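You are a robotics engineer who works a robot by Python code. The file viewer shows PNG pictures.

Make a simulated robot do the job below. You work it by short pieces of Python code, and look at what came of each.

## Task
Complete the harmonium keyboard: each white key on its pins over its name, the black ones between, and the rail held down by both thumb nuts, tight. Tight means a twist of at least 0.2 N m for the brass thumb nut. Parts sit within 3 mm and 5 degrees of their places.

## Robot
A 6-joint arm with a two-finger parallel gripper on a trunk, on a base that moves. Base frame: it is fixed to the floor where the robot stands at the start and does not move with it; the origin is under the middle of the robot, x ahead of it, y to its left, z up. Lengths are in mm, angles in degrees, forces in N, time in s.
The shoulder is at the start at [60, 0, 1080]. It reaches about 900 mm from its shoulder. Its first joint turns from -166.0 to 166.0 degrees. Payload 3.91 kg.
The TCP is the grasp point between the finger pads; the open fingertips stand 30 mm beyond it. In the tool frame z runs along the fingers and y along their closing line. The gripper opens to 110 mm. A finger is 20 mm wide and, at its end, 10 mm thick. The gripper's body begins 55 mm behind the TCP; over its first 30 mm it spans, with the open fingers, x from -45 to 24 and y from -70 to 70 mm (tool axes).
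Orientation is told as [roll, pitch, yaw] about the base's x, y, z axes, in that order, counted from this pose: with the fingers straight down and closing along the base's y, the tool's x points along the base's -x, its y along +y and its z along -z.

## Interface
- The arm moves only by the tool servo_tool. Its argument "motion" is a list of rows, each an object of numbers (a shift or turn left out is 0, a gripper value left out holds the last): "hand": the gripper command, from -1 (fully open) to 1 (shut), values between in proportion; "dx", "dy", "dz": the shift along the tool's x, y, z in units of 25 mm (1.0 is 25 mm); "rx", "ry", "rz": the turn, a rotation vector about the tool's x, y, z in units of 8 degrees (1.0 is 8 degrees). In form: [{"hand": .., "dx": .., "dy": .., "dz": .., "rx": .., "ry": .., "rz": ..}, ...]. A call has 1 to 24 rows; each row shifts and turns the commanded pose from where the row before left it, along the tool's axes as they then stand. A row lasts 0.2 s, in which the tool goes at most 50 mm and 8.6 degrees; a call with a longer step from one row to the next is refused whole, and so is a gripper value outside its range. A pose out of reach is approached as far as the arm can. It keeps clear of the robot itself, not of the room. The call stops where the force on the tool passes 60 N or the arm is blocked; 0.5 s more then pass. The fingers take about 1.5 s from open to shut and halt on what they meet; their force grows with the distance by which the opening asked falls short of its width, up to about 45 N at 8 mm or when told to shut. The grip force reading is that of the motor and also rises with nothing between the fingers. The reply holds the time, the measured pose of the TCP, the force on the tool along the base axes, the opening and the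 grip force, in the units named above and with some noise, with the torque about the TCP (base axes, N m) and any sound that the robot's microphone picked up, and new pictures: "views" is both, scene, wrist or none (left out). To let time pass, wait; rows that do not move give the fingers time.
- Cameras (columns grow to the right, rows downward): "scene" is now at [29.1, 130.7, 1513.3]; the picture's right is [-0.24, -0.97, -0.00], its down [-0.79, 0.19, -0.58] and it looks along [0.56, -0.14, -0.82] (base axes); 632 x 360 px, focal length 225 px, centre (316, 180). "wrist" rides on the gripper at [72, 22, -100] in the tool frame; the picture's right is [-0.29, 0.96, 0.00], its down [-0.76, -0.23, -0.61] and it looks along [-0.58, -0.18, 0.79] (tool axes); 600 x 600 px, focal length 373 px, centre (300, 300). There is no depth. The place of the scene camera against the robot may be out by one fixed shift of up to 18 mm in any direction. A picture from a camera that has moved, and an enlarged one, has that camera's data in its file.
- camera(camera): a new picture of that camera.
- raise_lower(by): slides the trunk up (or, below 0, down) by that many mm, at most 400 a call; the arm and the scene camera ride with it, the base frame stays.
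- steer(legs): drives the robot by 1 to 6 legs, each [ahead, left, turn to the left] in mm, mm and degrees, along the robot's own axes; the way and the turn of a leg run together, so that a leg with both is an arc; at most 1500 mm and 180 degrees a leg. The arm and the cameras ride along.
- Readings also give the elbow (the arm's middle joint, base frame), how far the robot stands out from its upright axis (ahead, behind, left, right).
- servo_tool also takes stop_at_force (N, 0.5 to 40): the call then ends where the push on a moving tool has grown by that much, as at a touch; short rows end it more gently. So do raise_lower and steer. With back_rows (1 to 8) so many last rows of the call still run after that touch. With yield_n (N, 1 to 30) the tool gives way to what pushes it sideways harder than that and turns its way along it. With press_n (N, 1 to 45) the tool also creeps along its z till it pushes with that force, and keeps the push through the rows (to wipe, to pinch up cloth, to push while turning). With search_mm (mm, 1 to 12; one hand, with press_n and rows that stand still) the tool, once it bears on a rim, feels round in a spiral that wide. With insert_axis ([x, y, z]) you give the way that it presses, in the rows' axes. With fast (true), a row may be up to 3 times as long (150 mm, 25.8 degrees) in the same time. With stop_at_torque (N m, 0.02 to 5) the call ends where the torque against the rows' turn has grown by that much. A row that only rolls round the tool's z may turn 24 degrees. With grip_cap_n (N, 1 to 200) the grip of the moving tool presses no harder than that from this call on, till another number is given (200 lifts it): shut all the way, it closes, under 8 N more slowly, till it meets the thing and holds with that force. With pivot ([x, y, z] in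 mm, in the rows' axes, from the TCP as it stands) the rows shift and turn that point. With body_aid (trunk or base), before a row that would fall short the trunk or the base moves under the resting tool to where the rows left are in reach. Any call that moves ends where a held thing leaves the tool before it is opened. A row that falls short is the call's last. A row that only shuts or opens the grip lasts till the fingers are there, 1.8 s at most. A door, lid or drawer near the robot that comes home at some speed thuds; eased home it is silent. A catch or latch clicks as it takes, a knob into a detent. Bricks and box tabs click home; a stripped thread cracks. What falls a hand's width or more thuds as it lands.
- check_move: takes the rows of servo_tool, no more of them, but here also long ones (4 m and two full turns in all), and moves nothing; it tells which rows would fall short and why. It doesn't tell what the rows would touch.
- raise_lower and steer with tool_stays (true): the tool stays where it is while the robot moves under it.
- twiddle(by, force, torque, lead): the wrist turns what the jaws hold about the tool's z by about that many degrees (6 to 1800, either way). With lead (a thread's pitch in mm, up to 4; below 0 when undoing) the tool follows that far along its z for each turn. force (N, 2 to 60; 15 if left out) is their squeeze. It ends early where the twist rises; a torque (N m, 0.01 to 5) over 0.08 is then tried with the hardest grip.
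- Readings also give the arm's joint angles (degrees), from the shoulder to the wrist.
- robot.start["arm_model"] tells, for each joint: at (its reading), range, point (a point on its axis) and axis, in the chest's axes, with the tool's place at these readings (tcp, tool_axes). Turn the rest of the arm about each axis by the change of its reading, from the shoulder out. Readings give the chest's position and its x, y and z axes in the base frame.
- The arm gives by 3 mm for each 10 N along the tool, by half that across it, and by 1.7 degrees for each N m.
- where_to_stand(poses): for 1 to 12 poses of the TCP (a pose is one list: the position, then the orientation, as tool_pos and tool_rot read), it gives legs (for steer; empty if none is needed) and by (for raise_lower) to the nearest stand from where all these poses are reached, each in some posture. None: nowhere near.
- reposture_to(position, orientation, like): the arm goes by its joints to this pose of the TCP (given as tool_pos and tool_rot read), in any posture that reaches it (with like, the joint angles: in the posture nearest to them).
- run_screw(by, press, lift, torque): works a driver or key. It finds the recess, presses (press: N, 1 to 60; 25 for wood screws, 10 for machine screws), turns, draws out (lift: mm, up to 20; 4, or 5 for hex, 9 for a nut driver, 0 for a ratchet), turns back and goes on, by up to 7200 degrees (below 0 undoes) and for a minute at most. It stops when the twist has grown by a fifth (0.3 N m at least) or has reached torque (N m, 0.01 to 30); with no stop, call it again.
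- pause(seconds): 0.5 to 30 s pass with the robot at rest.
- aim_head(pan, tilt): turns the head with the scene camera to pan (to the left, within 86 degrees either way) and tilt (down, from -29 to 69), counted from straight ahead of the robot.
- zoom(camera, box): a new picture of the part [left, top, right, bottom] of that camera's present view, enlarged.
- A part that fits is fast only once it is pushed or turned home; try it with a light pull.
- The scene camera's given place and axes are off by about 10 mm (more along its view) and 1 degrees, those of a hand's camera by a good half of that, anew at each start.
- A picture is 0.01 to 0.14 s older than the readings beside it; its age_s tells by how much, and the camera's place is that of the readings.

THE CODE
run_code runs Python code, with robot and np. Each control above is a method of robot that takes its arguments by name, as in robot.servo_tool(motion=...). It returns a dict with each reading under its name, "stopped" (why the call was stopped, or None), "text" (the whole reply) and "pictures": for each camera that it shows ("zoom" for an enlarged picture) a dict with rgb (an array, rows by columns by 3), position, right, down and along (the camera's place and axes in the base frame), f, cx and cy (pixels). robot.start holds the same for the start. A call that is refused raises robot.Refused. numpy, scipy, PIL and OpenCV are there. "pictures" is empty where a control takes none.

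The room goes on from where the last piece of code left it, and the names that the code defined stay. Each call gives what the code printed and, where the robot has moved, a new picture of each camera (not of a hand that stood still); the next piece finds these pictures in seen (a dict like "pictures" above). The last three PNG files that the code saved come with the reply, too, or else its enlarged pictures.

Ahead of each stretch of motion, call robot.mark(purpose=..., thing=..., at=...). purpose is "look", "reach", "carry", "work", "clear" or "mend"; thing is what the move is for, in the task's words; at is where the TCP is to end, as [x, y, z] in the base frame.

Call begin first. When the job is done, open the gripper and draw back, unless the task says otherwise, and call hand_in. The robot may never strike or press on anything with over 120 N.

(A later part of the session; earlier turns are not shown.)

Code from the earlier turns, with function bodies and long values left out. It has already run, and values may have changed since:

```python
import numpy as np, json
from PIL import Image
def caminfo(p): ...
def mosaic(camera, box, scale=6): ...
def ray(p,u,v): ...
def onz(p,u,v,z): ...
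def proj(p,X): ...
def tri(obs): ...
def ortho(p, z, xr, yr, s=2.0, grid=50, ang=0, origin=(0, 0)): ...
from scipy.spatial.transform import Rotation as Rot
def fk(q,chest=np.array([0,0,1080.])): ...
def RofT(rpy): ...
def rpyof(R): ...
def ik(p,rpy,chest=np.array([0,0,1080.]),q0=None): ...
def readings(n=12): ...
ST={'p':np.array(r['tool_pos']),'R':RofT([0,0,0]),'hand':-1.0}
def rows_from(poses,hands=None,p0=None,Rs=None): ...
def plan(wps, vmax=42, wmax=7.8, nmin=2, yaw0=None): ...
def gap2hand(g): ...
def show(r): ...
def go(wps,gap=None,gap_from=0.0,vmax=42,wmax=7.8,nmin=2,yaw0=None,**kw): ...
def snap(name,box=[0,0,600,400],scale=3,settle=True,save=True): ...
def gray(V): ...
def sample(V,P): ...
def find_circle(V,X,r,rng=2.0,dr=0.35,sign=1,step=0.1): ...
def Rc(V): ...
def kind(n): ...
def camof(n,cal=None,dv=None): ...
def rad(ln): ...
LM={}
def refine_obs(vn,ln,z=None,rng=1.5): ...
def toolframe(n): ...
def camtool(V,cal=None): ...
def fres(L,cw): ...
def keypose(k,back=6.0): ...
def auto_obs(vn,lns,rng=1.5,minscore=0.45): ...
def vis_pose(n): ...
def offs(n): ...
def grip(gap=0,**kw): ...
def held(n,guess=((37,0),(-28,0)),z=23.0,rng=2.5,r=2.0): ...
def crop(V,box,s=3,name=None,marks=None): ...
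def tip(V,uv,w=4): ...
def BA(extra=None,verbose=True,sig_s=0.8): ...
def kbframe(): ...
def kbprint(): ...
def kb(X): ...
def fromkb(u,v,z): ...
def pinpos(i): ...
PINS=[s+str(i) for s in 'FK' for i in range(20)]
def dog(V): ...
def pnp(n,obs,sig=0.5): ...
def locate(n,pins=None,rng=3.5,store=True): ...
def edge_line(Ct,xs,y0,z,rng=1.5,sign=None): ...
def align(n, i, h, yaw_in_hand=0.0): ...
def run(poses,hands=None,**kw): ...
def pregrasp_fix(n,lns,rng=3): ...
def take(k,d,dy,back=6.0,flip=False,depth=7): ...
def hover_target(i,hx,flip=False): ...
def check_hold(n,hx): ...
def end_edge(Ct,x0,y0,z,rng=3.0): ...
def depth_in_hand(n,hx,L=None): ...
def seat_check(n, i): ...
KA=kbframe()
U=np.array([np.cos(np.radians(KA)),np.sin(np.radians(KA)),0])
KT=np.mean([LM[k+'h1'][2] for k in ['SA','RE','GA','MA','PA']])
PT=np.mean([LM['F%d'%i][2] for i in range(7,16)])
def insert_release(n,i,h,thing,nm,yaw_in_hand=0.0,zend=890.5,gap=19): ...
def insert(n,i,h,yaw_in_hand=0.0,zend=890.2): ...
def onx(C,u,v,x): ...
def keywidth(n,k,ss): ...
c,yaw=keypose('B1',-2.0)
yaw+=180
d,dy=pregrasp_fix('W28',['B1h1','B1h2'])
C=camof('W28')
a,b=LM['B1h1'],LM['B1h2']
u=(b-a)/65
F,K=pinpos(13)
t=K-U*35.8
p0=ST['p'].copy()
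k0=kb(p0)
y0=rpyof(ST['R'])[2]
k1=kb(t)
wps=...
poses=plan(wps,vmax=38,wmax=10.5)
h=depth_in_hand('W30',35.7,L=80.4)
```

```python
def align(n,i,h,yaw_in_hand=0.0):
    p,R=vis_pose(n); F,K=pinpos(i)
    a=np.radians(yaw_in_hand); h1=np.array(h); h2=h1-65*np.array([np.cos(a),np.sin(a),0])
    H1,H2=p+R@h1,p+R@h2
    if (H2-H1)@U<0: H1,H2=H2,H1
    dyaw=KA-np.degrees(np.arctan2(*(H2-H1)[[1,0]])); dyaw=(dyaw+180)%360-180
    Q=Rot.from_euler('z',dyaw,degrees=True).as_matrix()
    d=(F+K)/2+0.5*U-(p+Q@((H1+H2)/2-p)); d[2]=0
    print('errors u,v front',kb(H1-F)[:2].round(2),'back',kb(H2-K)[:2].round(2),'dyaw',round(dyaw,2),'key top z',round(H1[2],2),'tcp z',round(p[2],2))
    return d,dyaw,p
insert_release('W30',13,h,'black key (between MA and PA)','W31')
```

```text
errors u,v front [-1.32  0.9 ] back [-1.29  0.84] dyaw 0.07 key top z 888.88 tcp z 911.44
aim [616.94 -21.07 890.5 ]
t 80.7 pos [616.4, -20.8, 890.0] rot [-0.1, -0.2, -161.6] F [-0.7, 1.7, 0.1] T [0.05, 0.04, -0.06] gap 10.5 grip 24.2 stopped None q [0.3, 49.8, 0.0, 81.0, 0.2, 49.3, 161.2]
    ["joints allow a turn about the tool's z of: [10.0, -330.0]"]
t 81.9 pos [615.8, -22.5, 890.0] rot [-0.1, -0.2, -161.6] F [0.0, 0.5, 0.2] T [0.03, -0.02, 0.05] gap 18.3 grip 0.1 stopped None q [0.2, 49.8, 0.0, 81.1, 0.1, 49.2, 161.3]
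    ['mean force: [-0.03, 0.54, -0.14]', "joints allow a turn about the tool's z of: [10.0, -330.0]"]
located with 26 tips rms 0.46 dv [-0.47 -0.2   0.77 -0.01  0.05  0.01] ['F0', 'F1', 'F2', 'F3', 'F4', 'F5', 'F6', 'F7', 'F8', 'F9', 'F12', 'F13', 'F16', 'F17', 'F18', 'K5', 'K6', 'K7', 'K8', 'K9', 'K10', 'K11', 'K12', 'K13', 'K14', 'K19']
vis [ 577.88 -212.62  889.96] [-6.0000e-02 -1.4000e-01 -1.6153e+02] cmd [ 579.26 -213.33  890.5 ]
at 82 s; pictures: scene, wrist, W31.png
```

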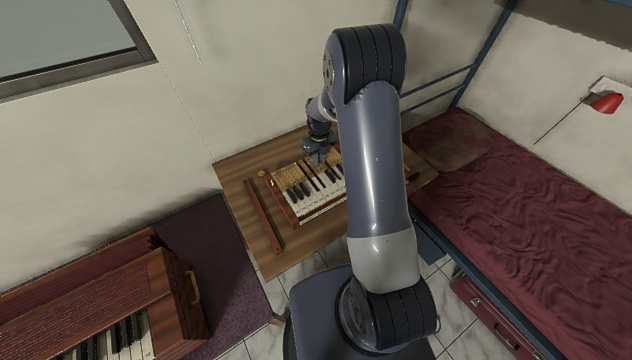

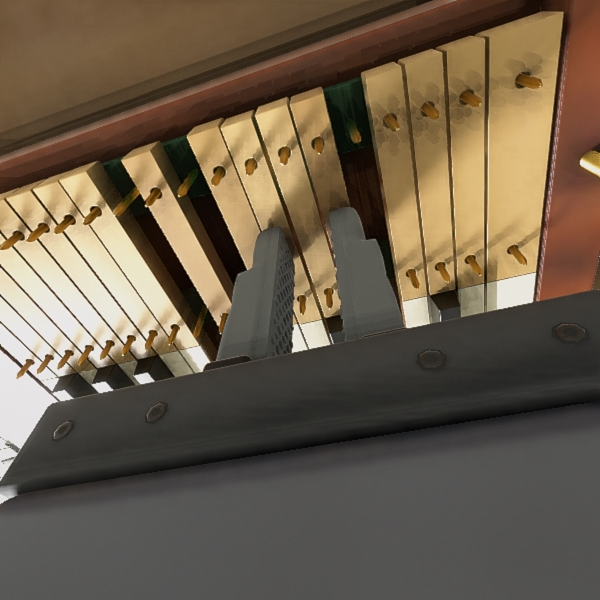

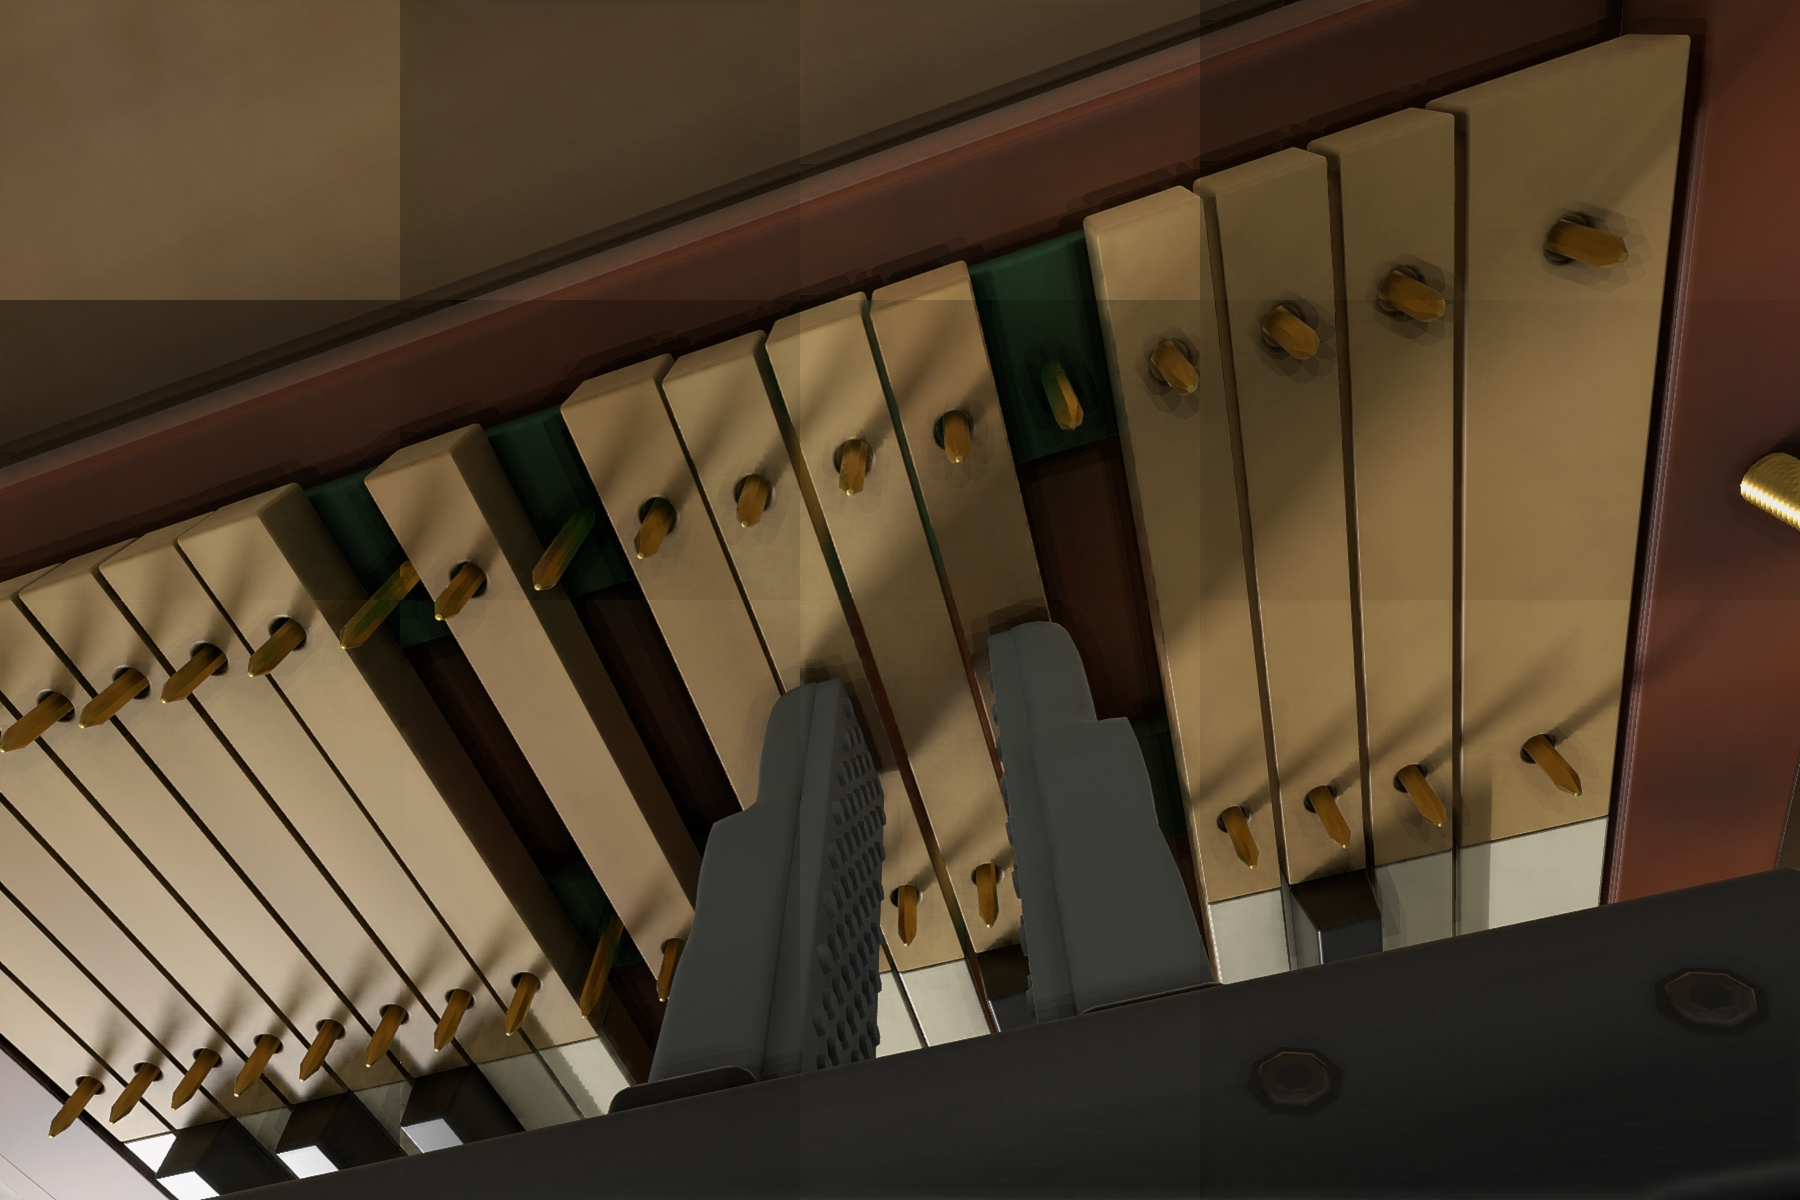

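```python
c,yaw=keypose('B3',4.0);print(c,yaw,kb(c))
robot.mark(purpose='reach',thing='black key (right of the keyboard)',at=[float(c[0]),float(c[1]),float(KT+23)])
p0=ST['p'].copy();k0=kb(p0);k1=kb(c);y0=rpyof(ST['R'])[2]
r=go([[*fromkb(k0[0]-2,k0[1]-4,p0[2]+24),y0],[*fromkb(530,-320,935),y0],[*fromkb(k1[0]+14,k1[1]+30,915),yaw],[c[0],c[1],872,yaw]],gap=28,gap_from=0.2)
W32=snap('W32')
d,dy=pregrasp_fix('W32',['B3h1','B3h2'])
```

```text
[ 575.4297997  -348.91851097  811.77685578] -160.83637184150336 [ 437.11046878 -511.66201712  811.77685578]
rows 11 aim [ 575.43 -348.92  872.  ] [   0.      0.   -160.84]
t 85.2 pos [573.2, -350.1, 870.6] rot [0.2, 0.2, -160.5] F [-0.1, -0.2, -0.8] T [0.0, -0.01, -0.02] gap 27.4 grip 0.0 stopped None q [36.1, 59.2, 0.0, 65.3, 0.1, 55.3, 124.4]
    ["joints allow a turn about the tool's z of: [40.0, -290.0]"]
rest [573.3, -350.1, 870.6] [0.2, 0.2, -160.5] gap 27.4 err [-2.13 -1.18 -1.4 ] ['mean force: [-0.23, 0.1, 0.03]']
B3h1 score 0.8 shift [-0.89  0.69] px [860. 377.]
B3h2 score 0.87 shift [-1.09  0.6 ] px [975. 766.]
dv [ 0.7  -0.63 -0.49 -0.02 -0.02 -0.01] {'B3h1': np.float64(0.04), 'B3h2': np.float64(0.04)}
cmd-vis [ 2.    0.07 -0.07] -0.31
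at 86 s; pictures: scene, wrist, W32.png
```

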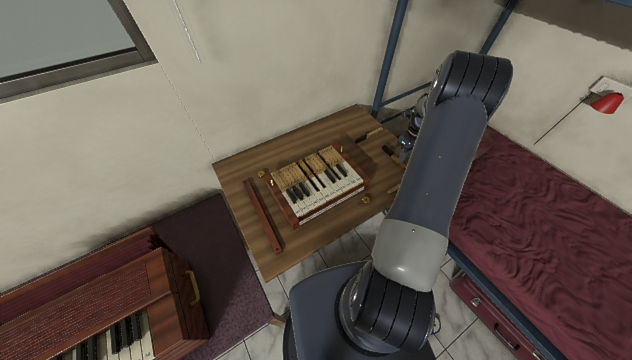

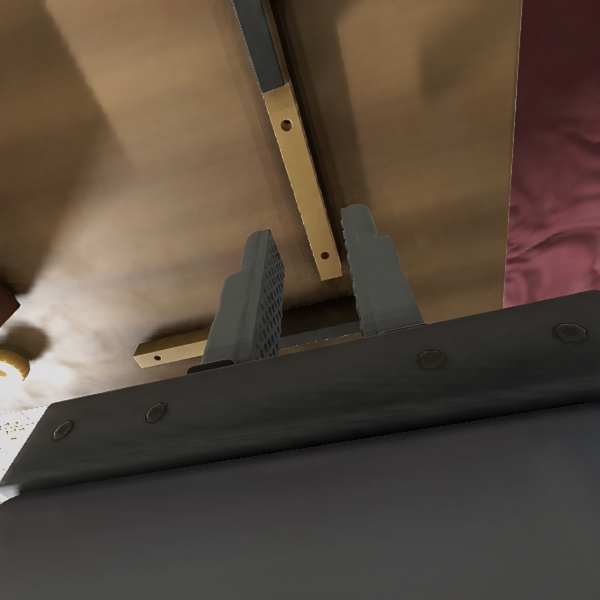

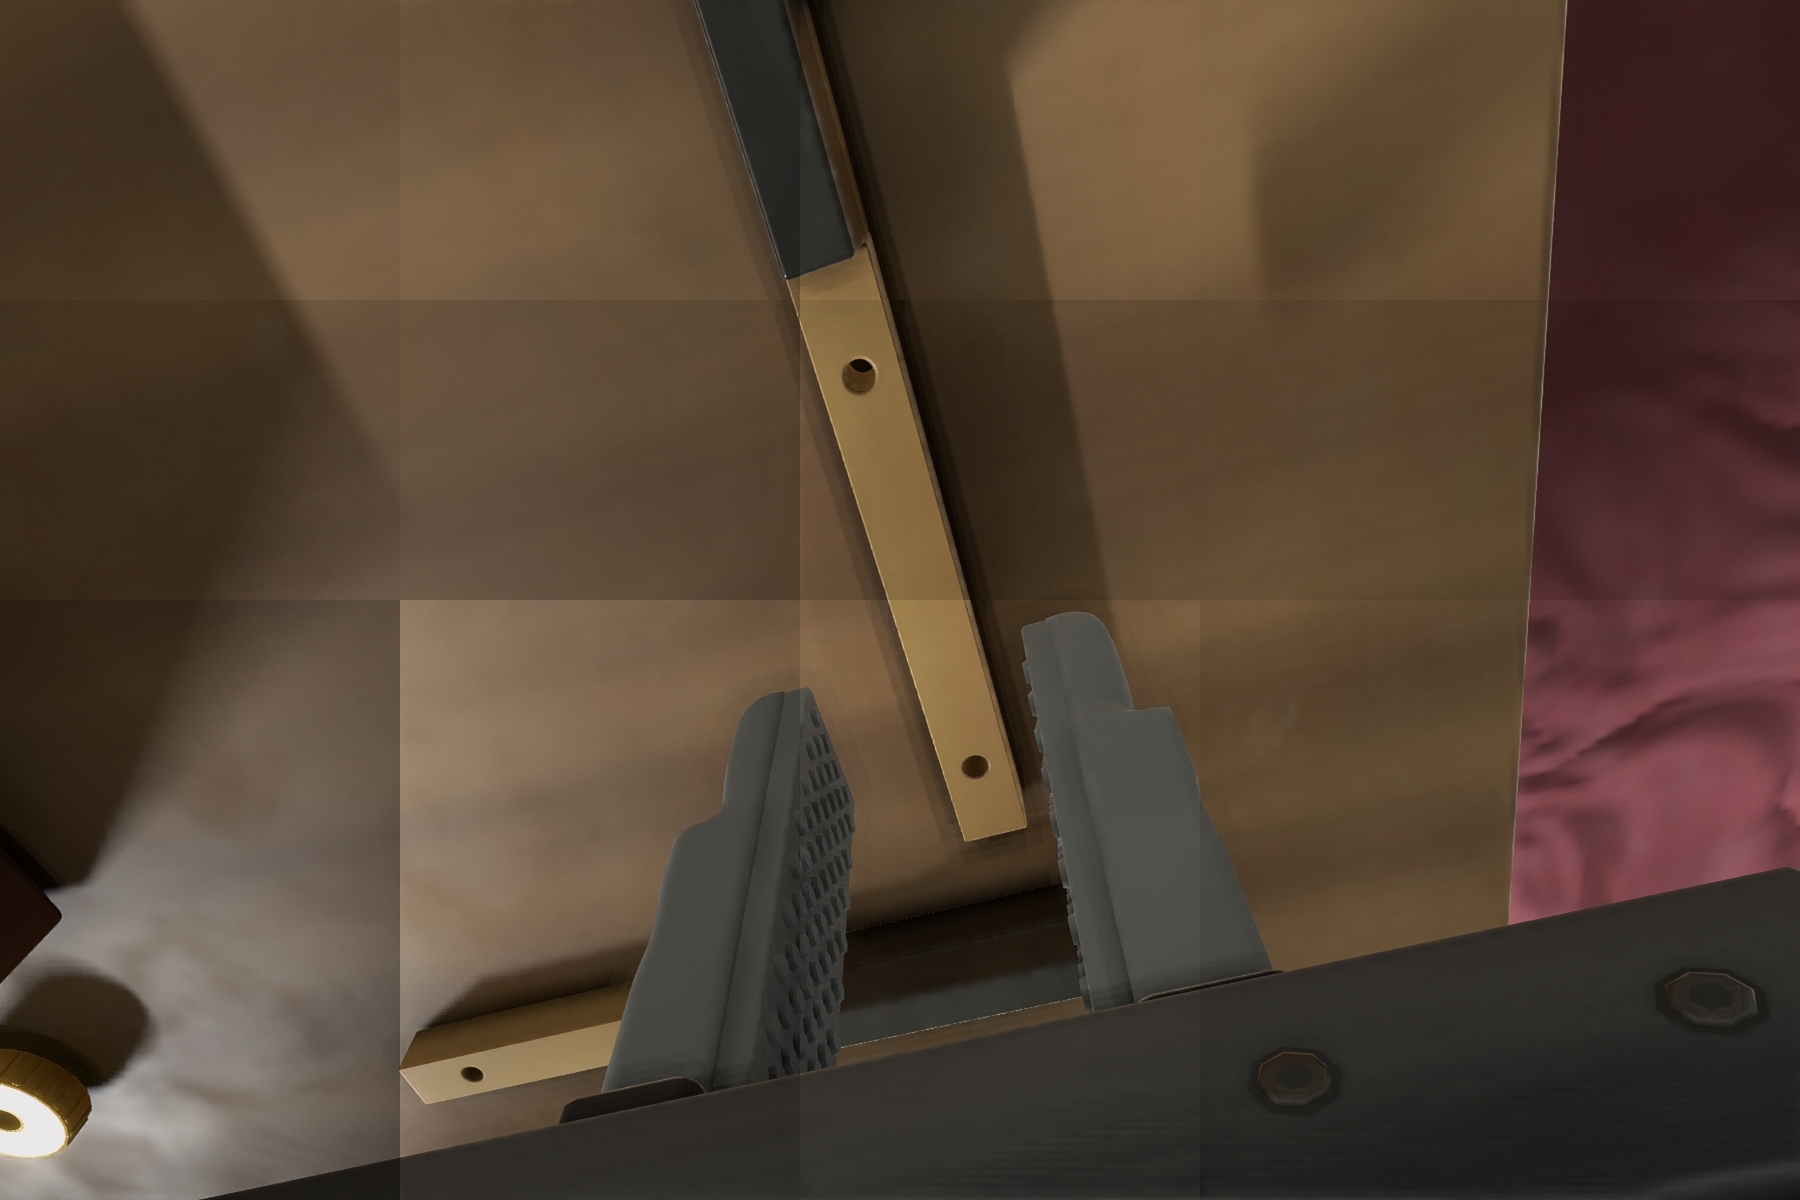

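```python
d[2]=0.0; d[:2]*=0.85
r=take('B3',d,dy,back=4.0)
W33=snap('W33',box=[150,0,450,400],settle=False,save=False)
h=depth_in_hand('W33',36.5,L=79.78)
assert 9.5<r['finger_gap']<12.5 and abs(h[1])<0.9 and abs(h[2]-23)<3
t=hover_target(15,h[0])
robot.mark(purpose='carry',thing='black key (between PA and DHA)',at=[float(t[0]),float(t[1]),890])
p0=ST['p'].copy();k0=kb(p0);y0=rpyof(ST['R'])[2];k1=kb(t)
wps=[[p0[0],p0[1],p0[2]+40,y0],[*fromkb(k0[0]+15,k0[1]+25,922),y0+25],[*fromkb(520,-370,943),-65],[*fromkb(k1[0]-4,k1[1]-10,930),KA-8],[*t,KA]]
r=go(wps,vmax=38,wmax=10.5,fast=True)
W34=snap('W34')
o=locate('W34');check_hold('W34',h[0]);h=depth_in_hand('W34',h[0],L=79.78);_=align('W34',15,h)
```

```text
aim [ 577.13 -348.86  834.78]
t 87.6 pos [577.3, -350.0, 835.7] rot [-0.1, -0.1, -161.1] F [0.0, -0.2, 0.5] T [0.0, 0.02, 0.02] gap 10.5 grip 26.1 stopped None q [35.9, 63.5, 0.0, 64.1, 0.0, 52.4, 125.1]
    ['mean force: [0.09, 0.36, 0.13]', "joints allow a turn about the tool's z of: [40.0, -290.0]"]
W33 hole [35.74 -0.17 23.  ] to end 79.82 4.46 to cap 13.27
  hole in hand [35.76 -0.16 22.94]
rows 20 aim [629.07 -42.59 911.16] [ 0.    0.   18.26]
t 92.6 pos [627.7, -41.5, 911.7] rot [0.0, 0.3, 18.0] F [0.3, 0.1, 0.4] T [-0.01, 0.0, 0.01] gap 10.4 grip 26.0 stopped None q [2.5, 48.8, 0.0, 77.9, -0.1, 53.5, -20.5]
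    ["joints allow a turn about the tool's z of: [190.0, -150.0]"]
rest [627.8, -41.5, 911.8] [0.0, 0.3, 18.0] gap 10.4 err [-1.27  1.09  0.64] ['mean force: [0.35, -0.02, 0.09]']
located with 18 tips rms 0.68 dv [-0.02  0.02 -0.18  0.03 -0.02  0.03] ['F7', 'F8', 'F9', 'F10', 'F11', 'F12', 'F13', 'F14', 'F18', 'K6', 'K7', 'K8', 'K9', 'K10', 'K11', 'K12', 'K13', 'K19']
held hole [36.05  0.26 23.  ] 0.89
edge [-5.64 -5.74 -5.7  -5.7  -5.58 -5.8  -5.82 -5.82 -5.84 -5.62 -5.62 -5.68
 -5.78]
W34 hole [36.05  0.26 23.  ] to end 81.83 2.2 to cap 13.15
  hole in hand [36.96  0.7  19.76]
errors u,v front [-2.3  2.1] back [-2.37  2.12] dyaw 0.09 key top z 892.05 tcp z 911.71
at 93 s; pictures: scene, wrist, W34.png
```

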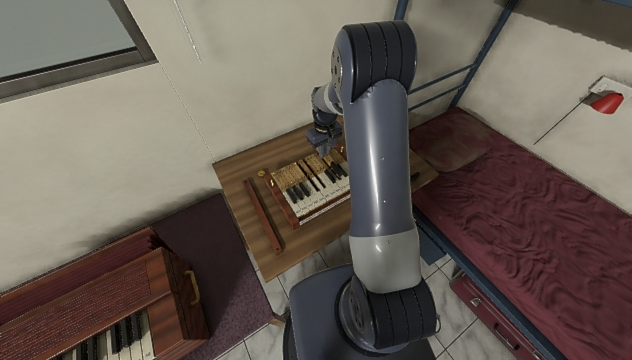

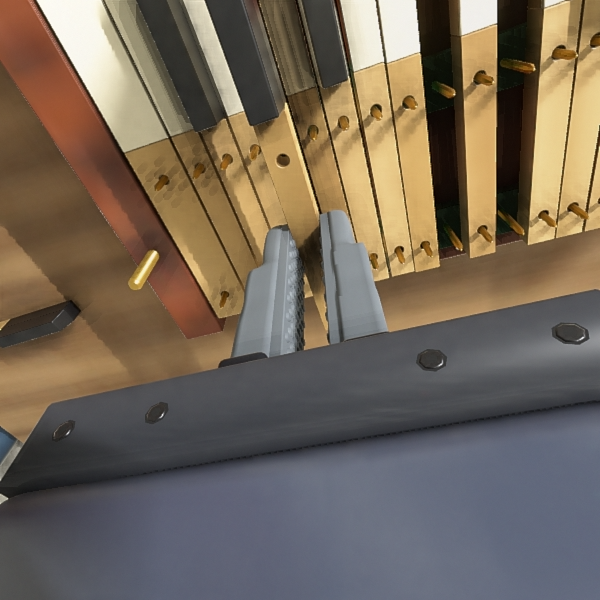

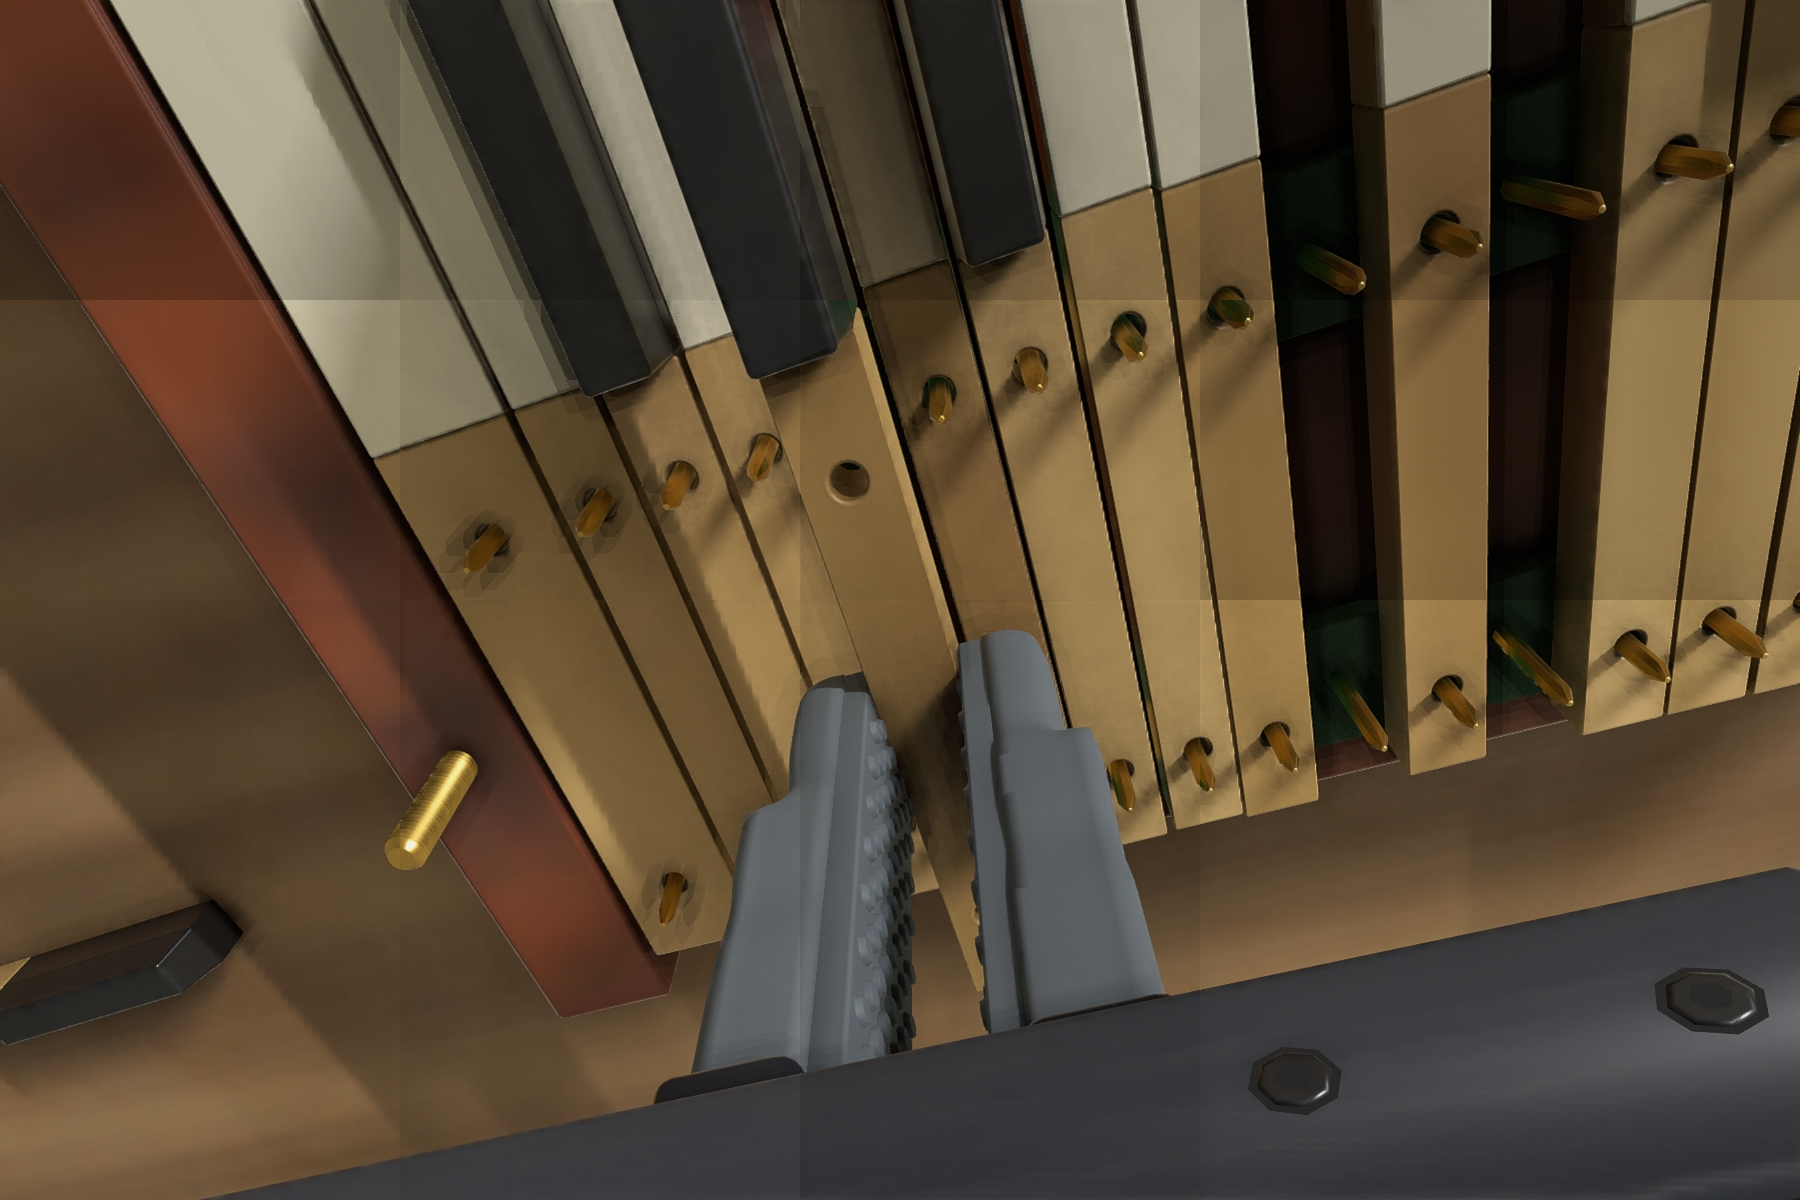

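```python
W34b=snap('W34b',settle=False,save=False)
o=locate('W34b');dv,e=pnp('W34b',o);print({k:round(float(v),2) for k,v in e.items()})
h=held('W34b',guess=[(36,0)])[0];_=align('W34b',15,h)
C=camof('W34b');Image.fromarray(crop(W34b,(440,120,1800,950),1.3,marks=[proj(C,LM[l]) for l in PINS])).save('c.png')
```

```text
located with 18 tips rms 0.68 dv [-0.02  0.02 -0.18  0.04 -0.02  0.03] ['F7', 'F8', 'F9', 'F10', 'F11', 'F12', 'F13', 'F14', 'F18', 'K6', 'K7', 'K8', 'K9', 'K10', 'K11', 'K12', 'K13', 'K19']
{'F7': 0.61, 'F8': 0.41, 'F9': 0.31, 'F10': 0.27, 'F11': 0.24, 'F12': 0.06, 'F13': 0.4, 'F14': 0.18, 'F18': 1.84, 'K6': 0.28, 'K7': 0.26, 'K8': 0.3, 'K9': 0.21, 'K10': 0.4, 'K11': 0.31, 'K12': 0.63, 'K13': 0.71, 'K19': 1.58}
held hole [36.03  0.26 23.  ] 0.89
errors u,v front [-1.38  1.65] back [-1.44  1.68] dyaw 0.09 key top z 888.81 tcp z 911.71
at 93 s; pictures: c.png
```

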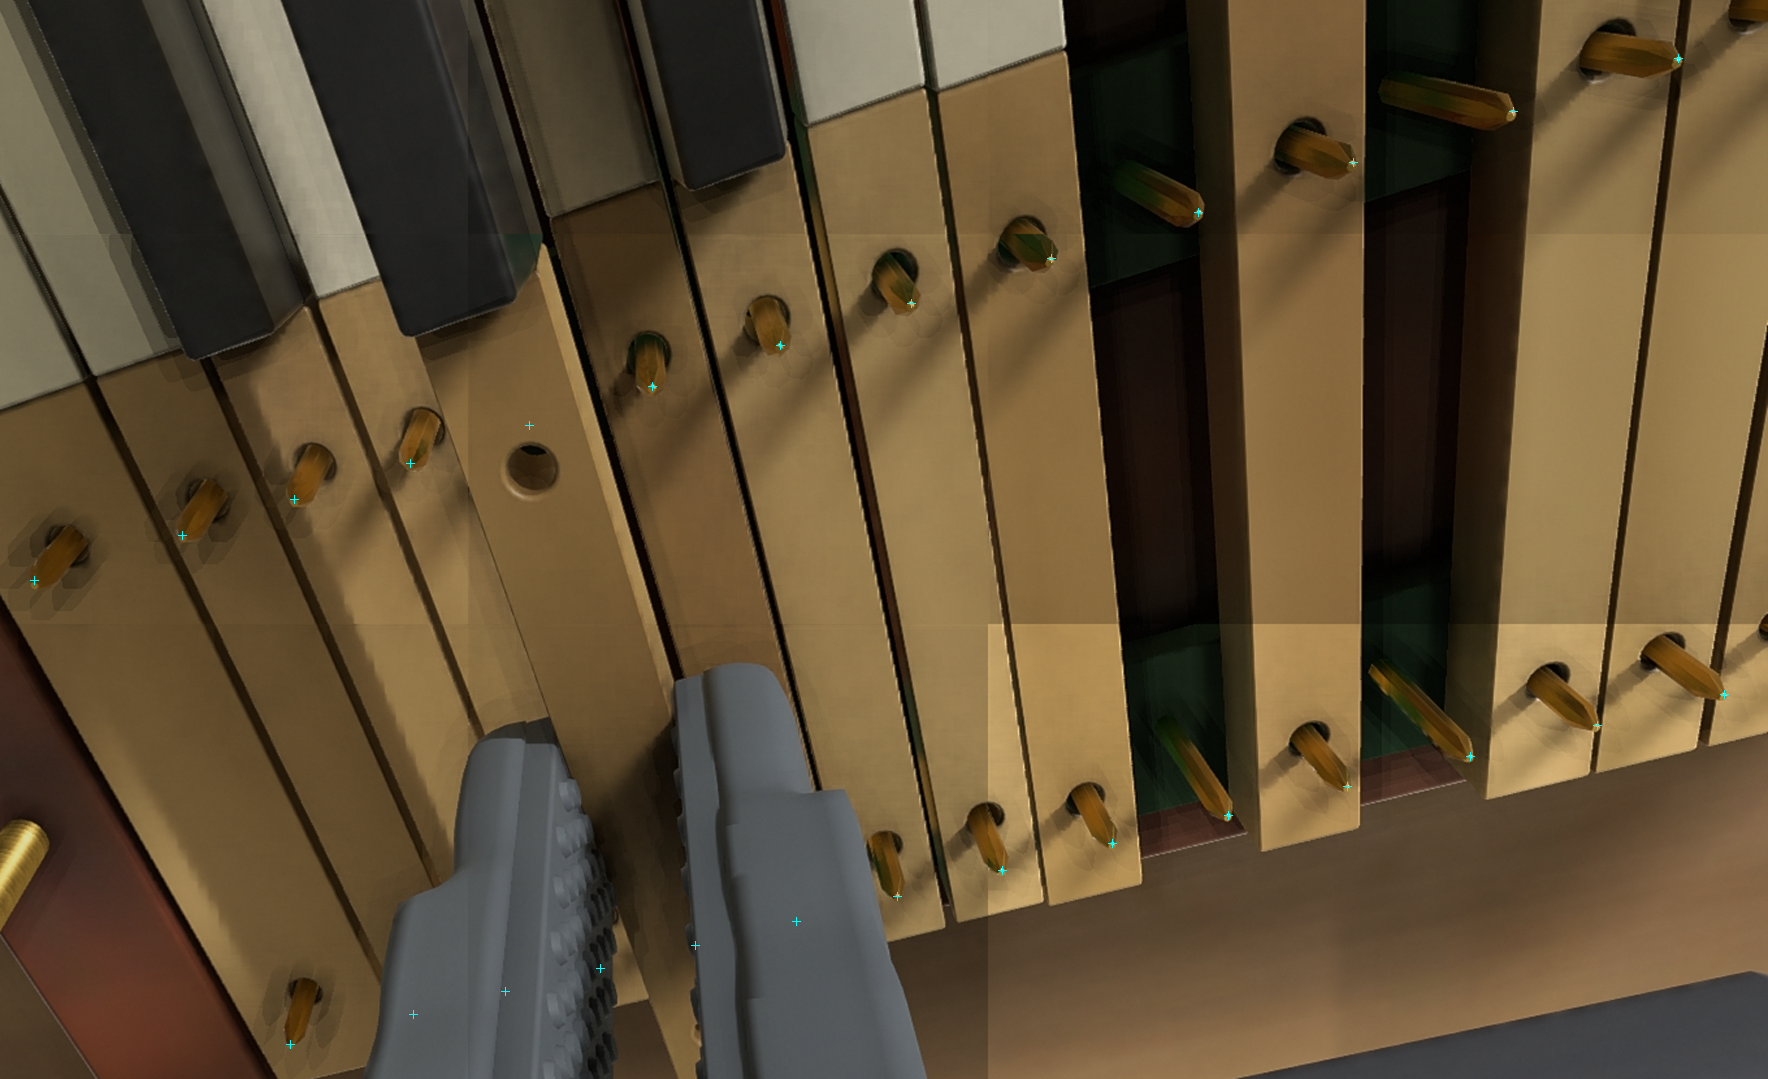

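```python
h=np.array([35.8,0.15,23.0])
insert_release('W34b',15,h,'black key (between PA and DHA)','W35')
```

```text
errors u,v front [-1.15  1.55] back [-1.21  1.57] dyaw 0.09 key top z 888.8 tcp z 911.71
aim [631.15 -43.53 890.5 ]
t 94.9 pos [629.7, -43.4, 891.1] rot [0.0, 0.3, 18.0] F [-1.4, 1.1, 1.0] T [0.06, 0.02, 0.04] gap 10.4 grip 26.3 stopped None q [2.7, 51.5, 0.0, 77.4, 0.0, 51.4, -20.8]
    ["joints allow a turn about the tool's z of: [190.0, -150.0]"]
t 95.7 pos [629.8, -43.6, 890.6] rot [0.0, 0.1, 18.3] F [-0.3, 0.0, -0.1] T [0.01, 0.0, 0.03] gap 19.7 grip 0.1 stopped None q [2.6, 51.4, 0.0, 77.6, -0.1, 51.1, -21.0]
    ['mean force: [-0.26, 0.62, 0.39]', "joints allow a turn about the tool's z of: [190.0, -150.0]"]
located with 19 tips rms 0.38 dv [-0.25  0.9  -1.29 -0.05 -0.05  0.02] ['F8', 'F9', 'F10', 'F11', 'F12', 'F13', 'F14', 'F15', 'F16', 'F17', 'F18', 'K7', 'K8', 'K9', 'K10', 'K11', 'K12', 'K15', 'K16']
vis [ 585.23 -238.62  890.51] [-6.000e-02  1.000e-02  1.851e+01] cmd [ 585.72 -239.12  890.5 ]
at 96 s; pictures: scene, wrist, W35.png
```

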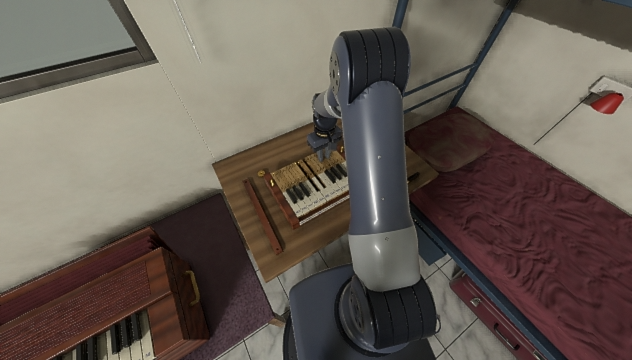

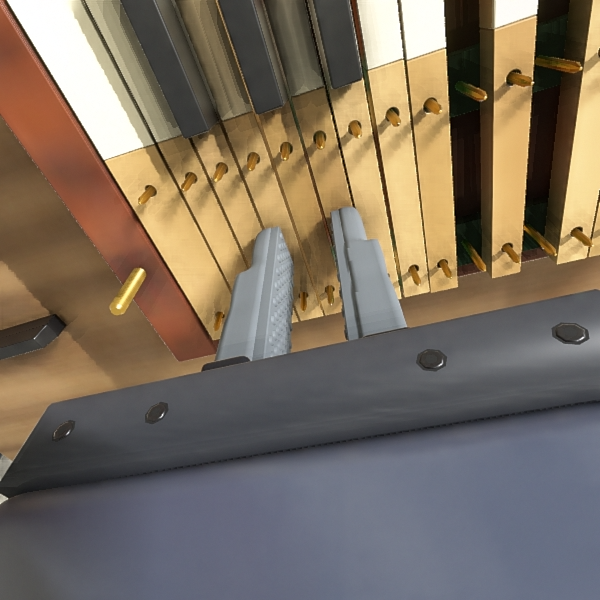

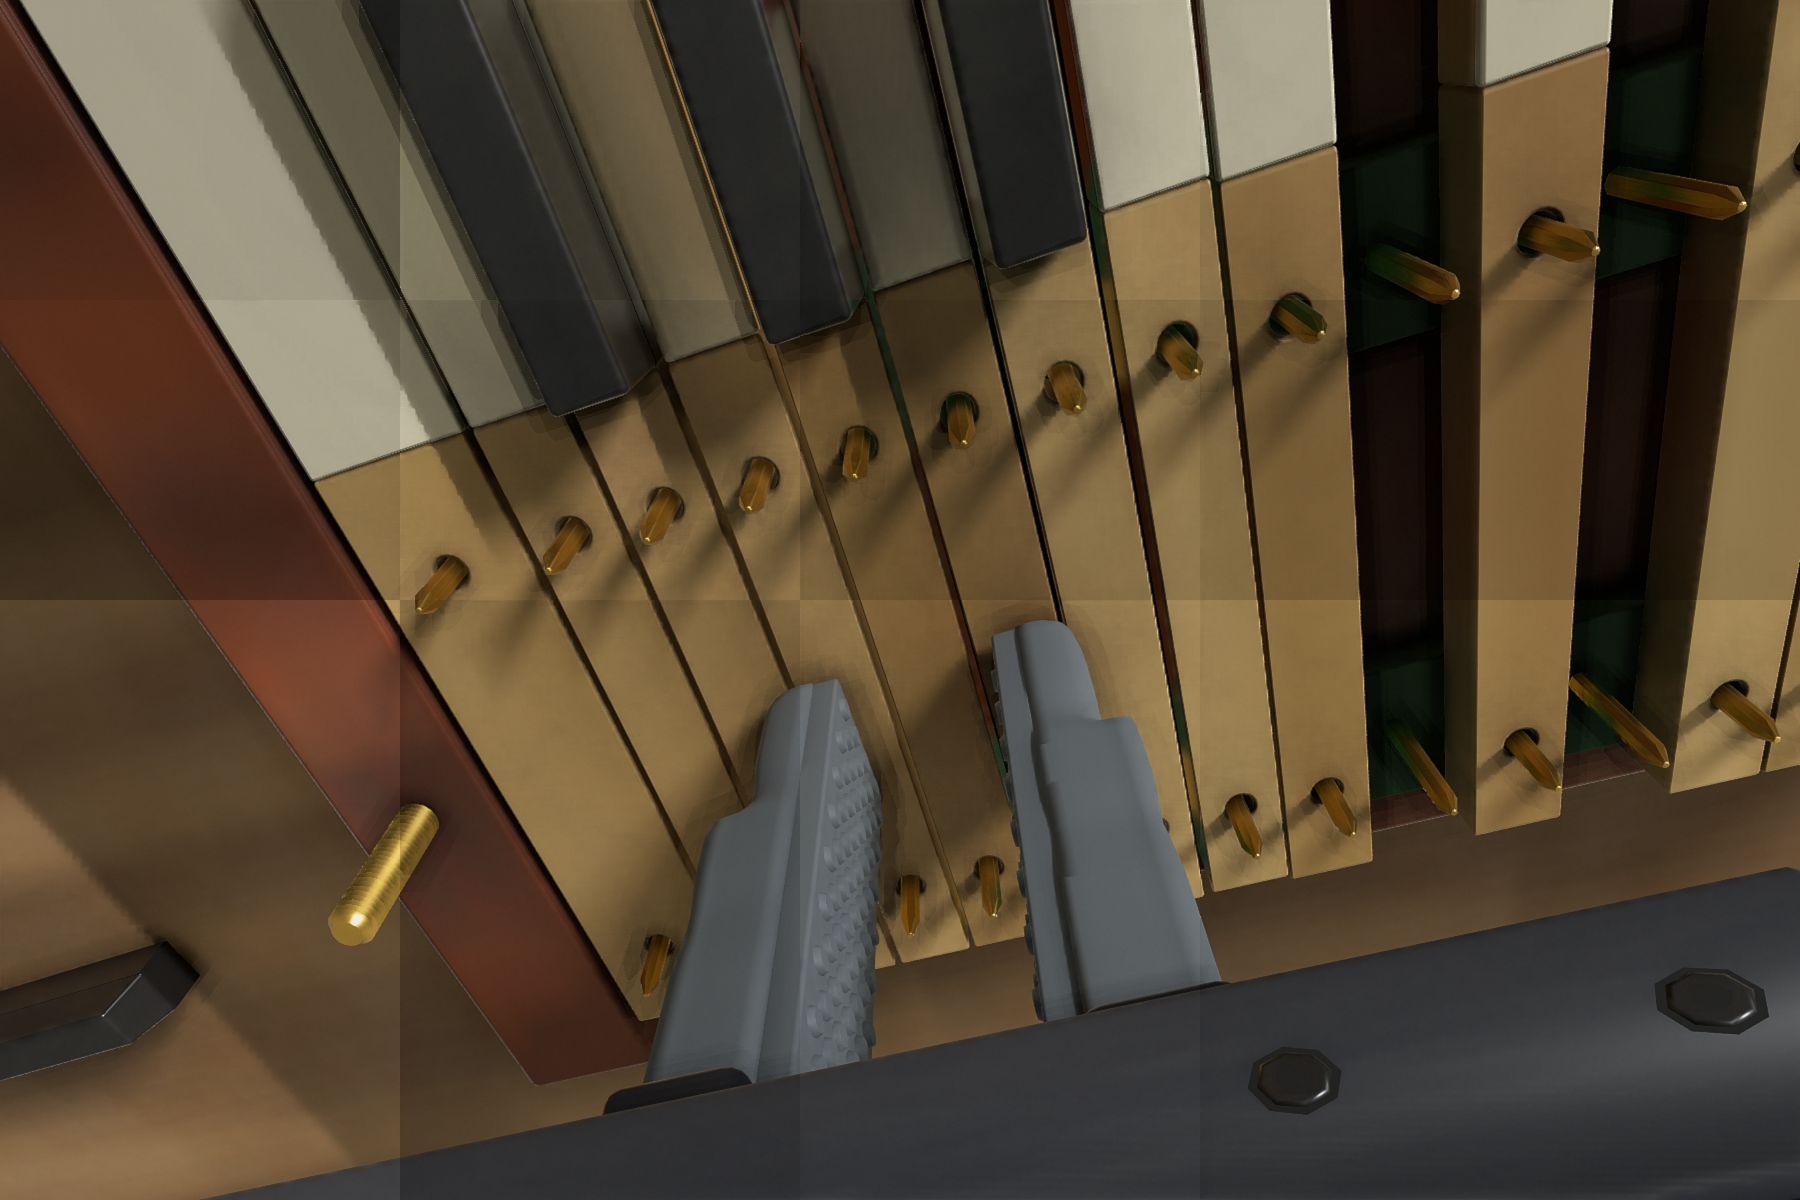

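```python
c,yaw=keypose('B4',3.0);print(c,yaw,kb(c))
robot.mark(purpose='reach',thing='black key (front right)',at=[float(c[0]),float(c[1]),float(KT+23)])
p0=ST['p'].copy();k0=kb(p0);k1=kb(c);y0=rpyof(ST['R'])[2]
r=go([[*fromkb(k0[0]-2,k0[1]-2,p0[2]+26),y0+2],[*fromkb(480,-325,933),62],[*fromkb(k1[0]+12,k1[1]+10,908),yaw-5],[c[0],c[1],872,yaw]],gap=28,gap_from=0.2)
W36=snap('W36')
d,dy=pregrasp_fix('W36',['B4h1','B4h2'])
```

```text
[ 477.25758771 -285.28395157  811.78732163] 109.2267419827632 [ 363.82334875 -420.46915339  811.78732163]
rows 14 aim [ 477.26 -285.28  872.  ] [  0.     0.   109.23]
t 99.6 pos [477.9, -286.1, 870.6] rot [0.1, -0.2, 109.3] F [-0.3, 0.3, 0.2] T [-0.01, -0.03, 0.03] gap 28.6 grip 0.1 stopped None q [36.8, 47.1, 0.0, 92.0, 0.1, 41.1, -146.1]
    ["joints allow a turn about the tool's z of: [320.0, -20.0]"]
rest [477.4, -286.1, 871.1] [0.1, -0.2, 109.3] gap 28.6 err [ 0.14 -0.82 -0.9 ] ['mean force: [0.1, -0.19, 0.07]']
B4h1 score 0.9 shift [0.46 1.17] px [853. 399.]
B4h2 score 0.97 shift [0.54 1.  ] px [971. 780.]
dv [-0.43 -1.24  0.45 -0.01  0.01  0.01] {'B4h1': np.float64(0.05), 'B4h2': np.float64(0.06)}
cmd-vis [0.83 0.17 0.08] -0.09
at 100 s; pictures: scene, wrist, W36.png
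```

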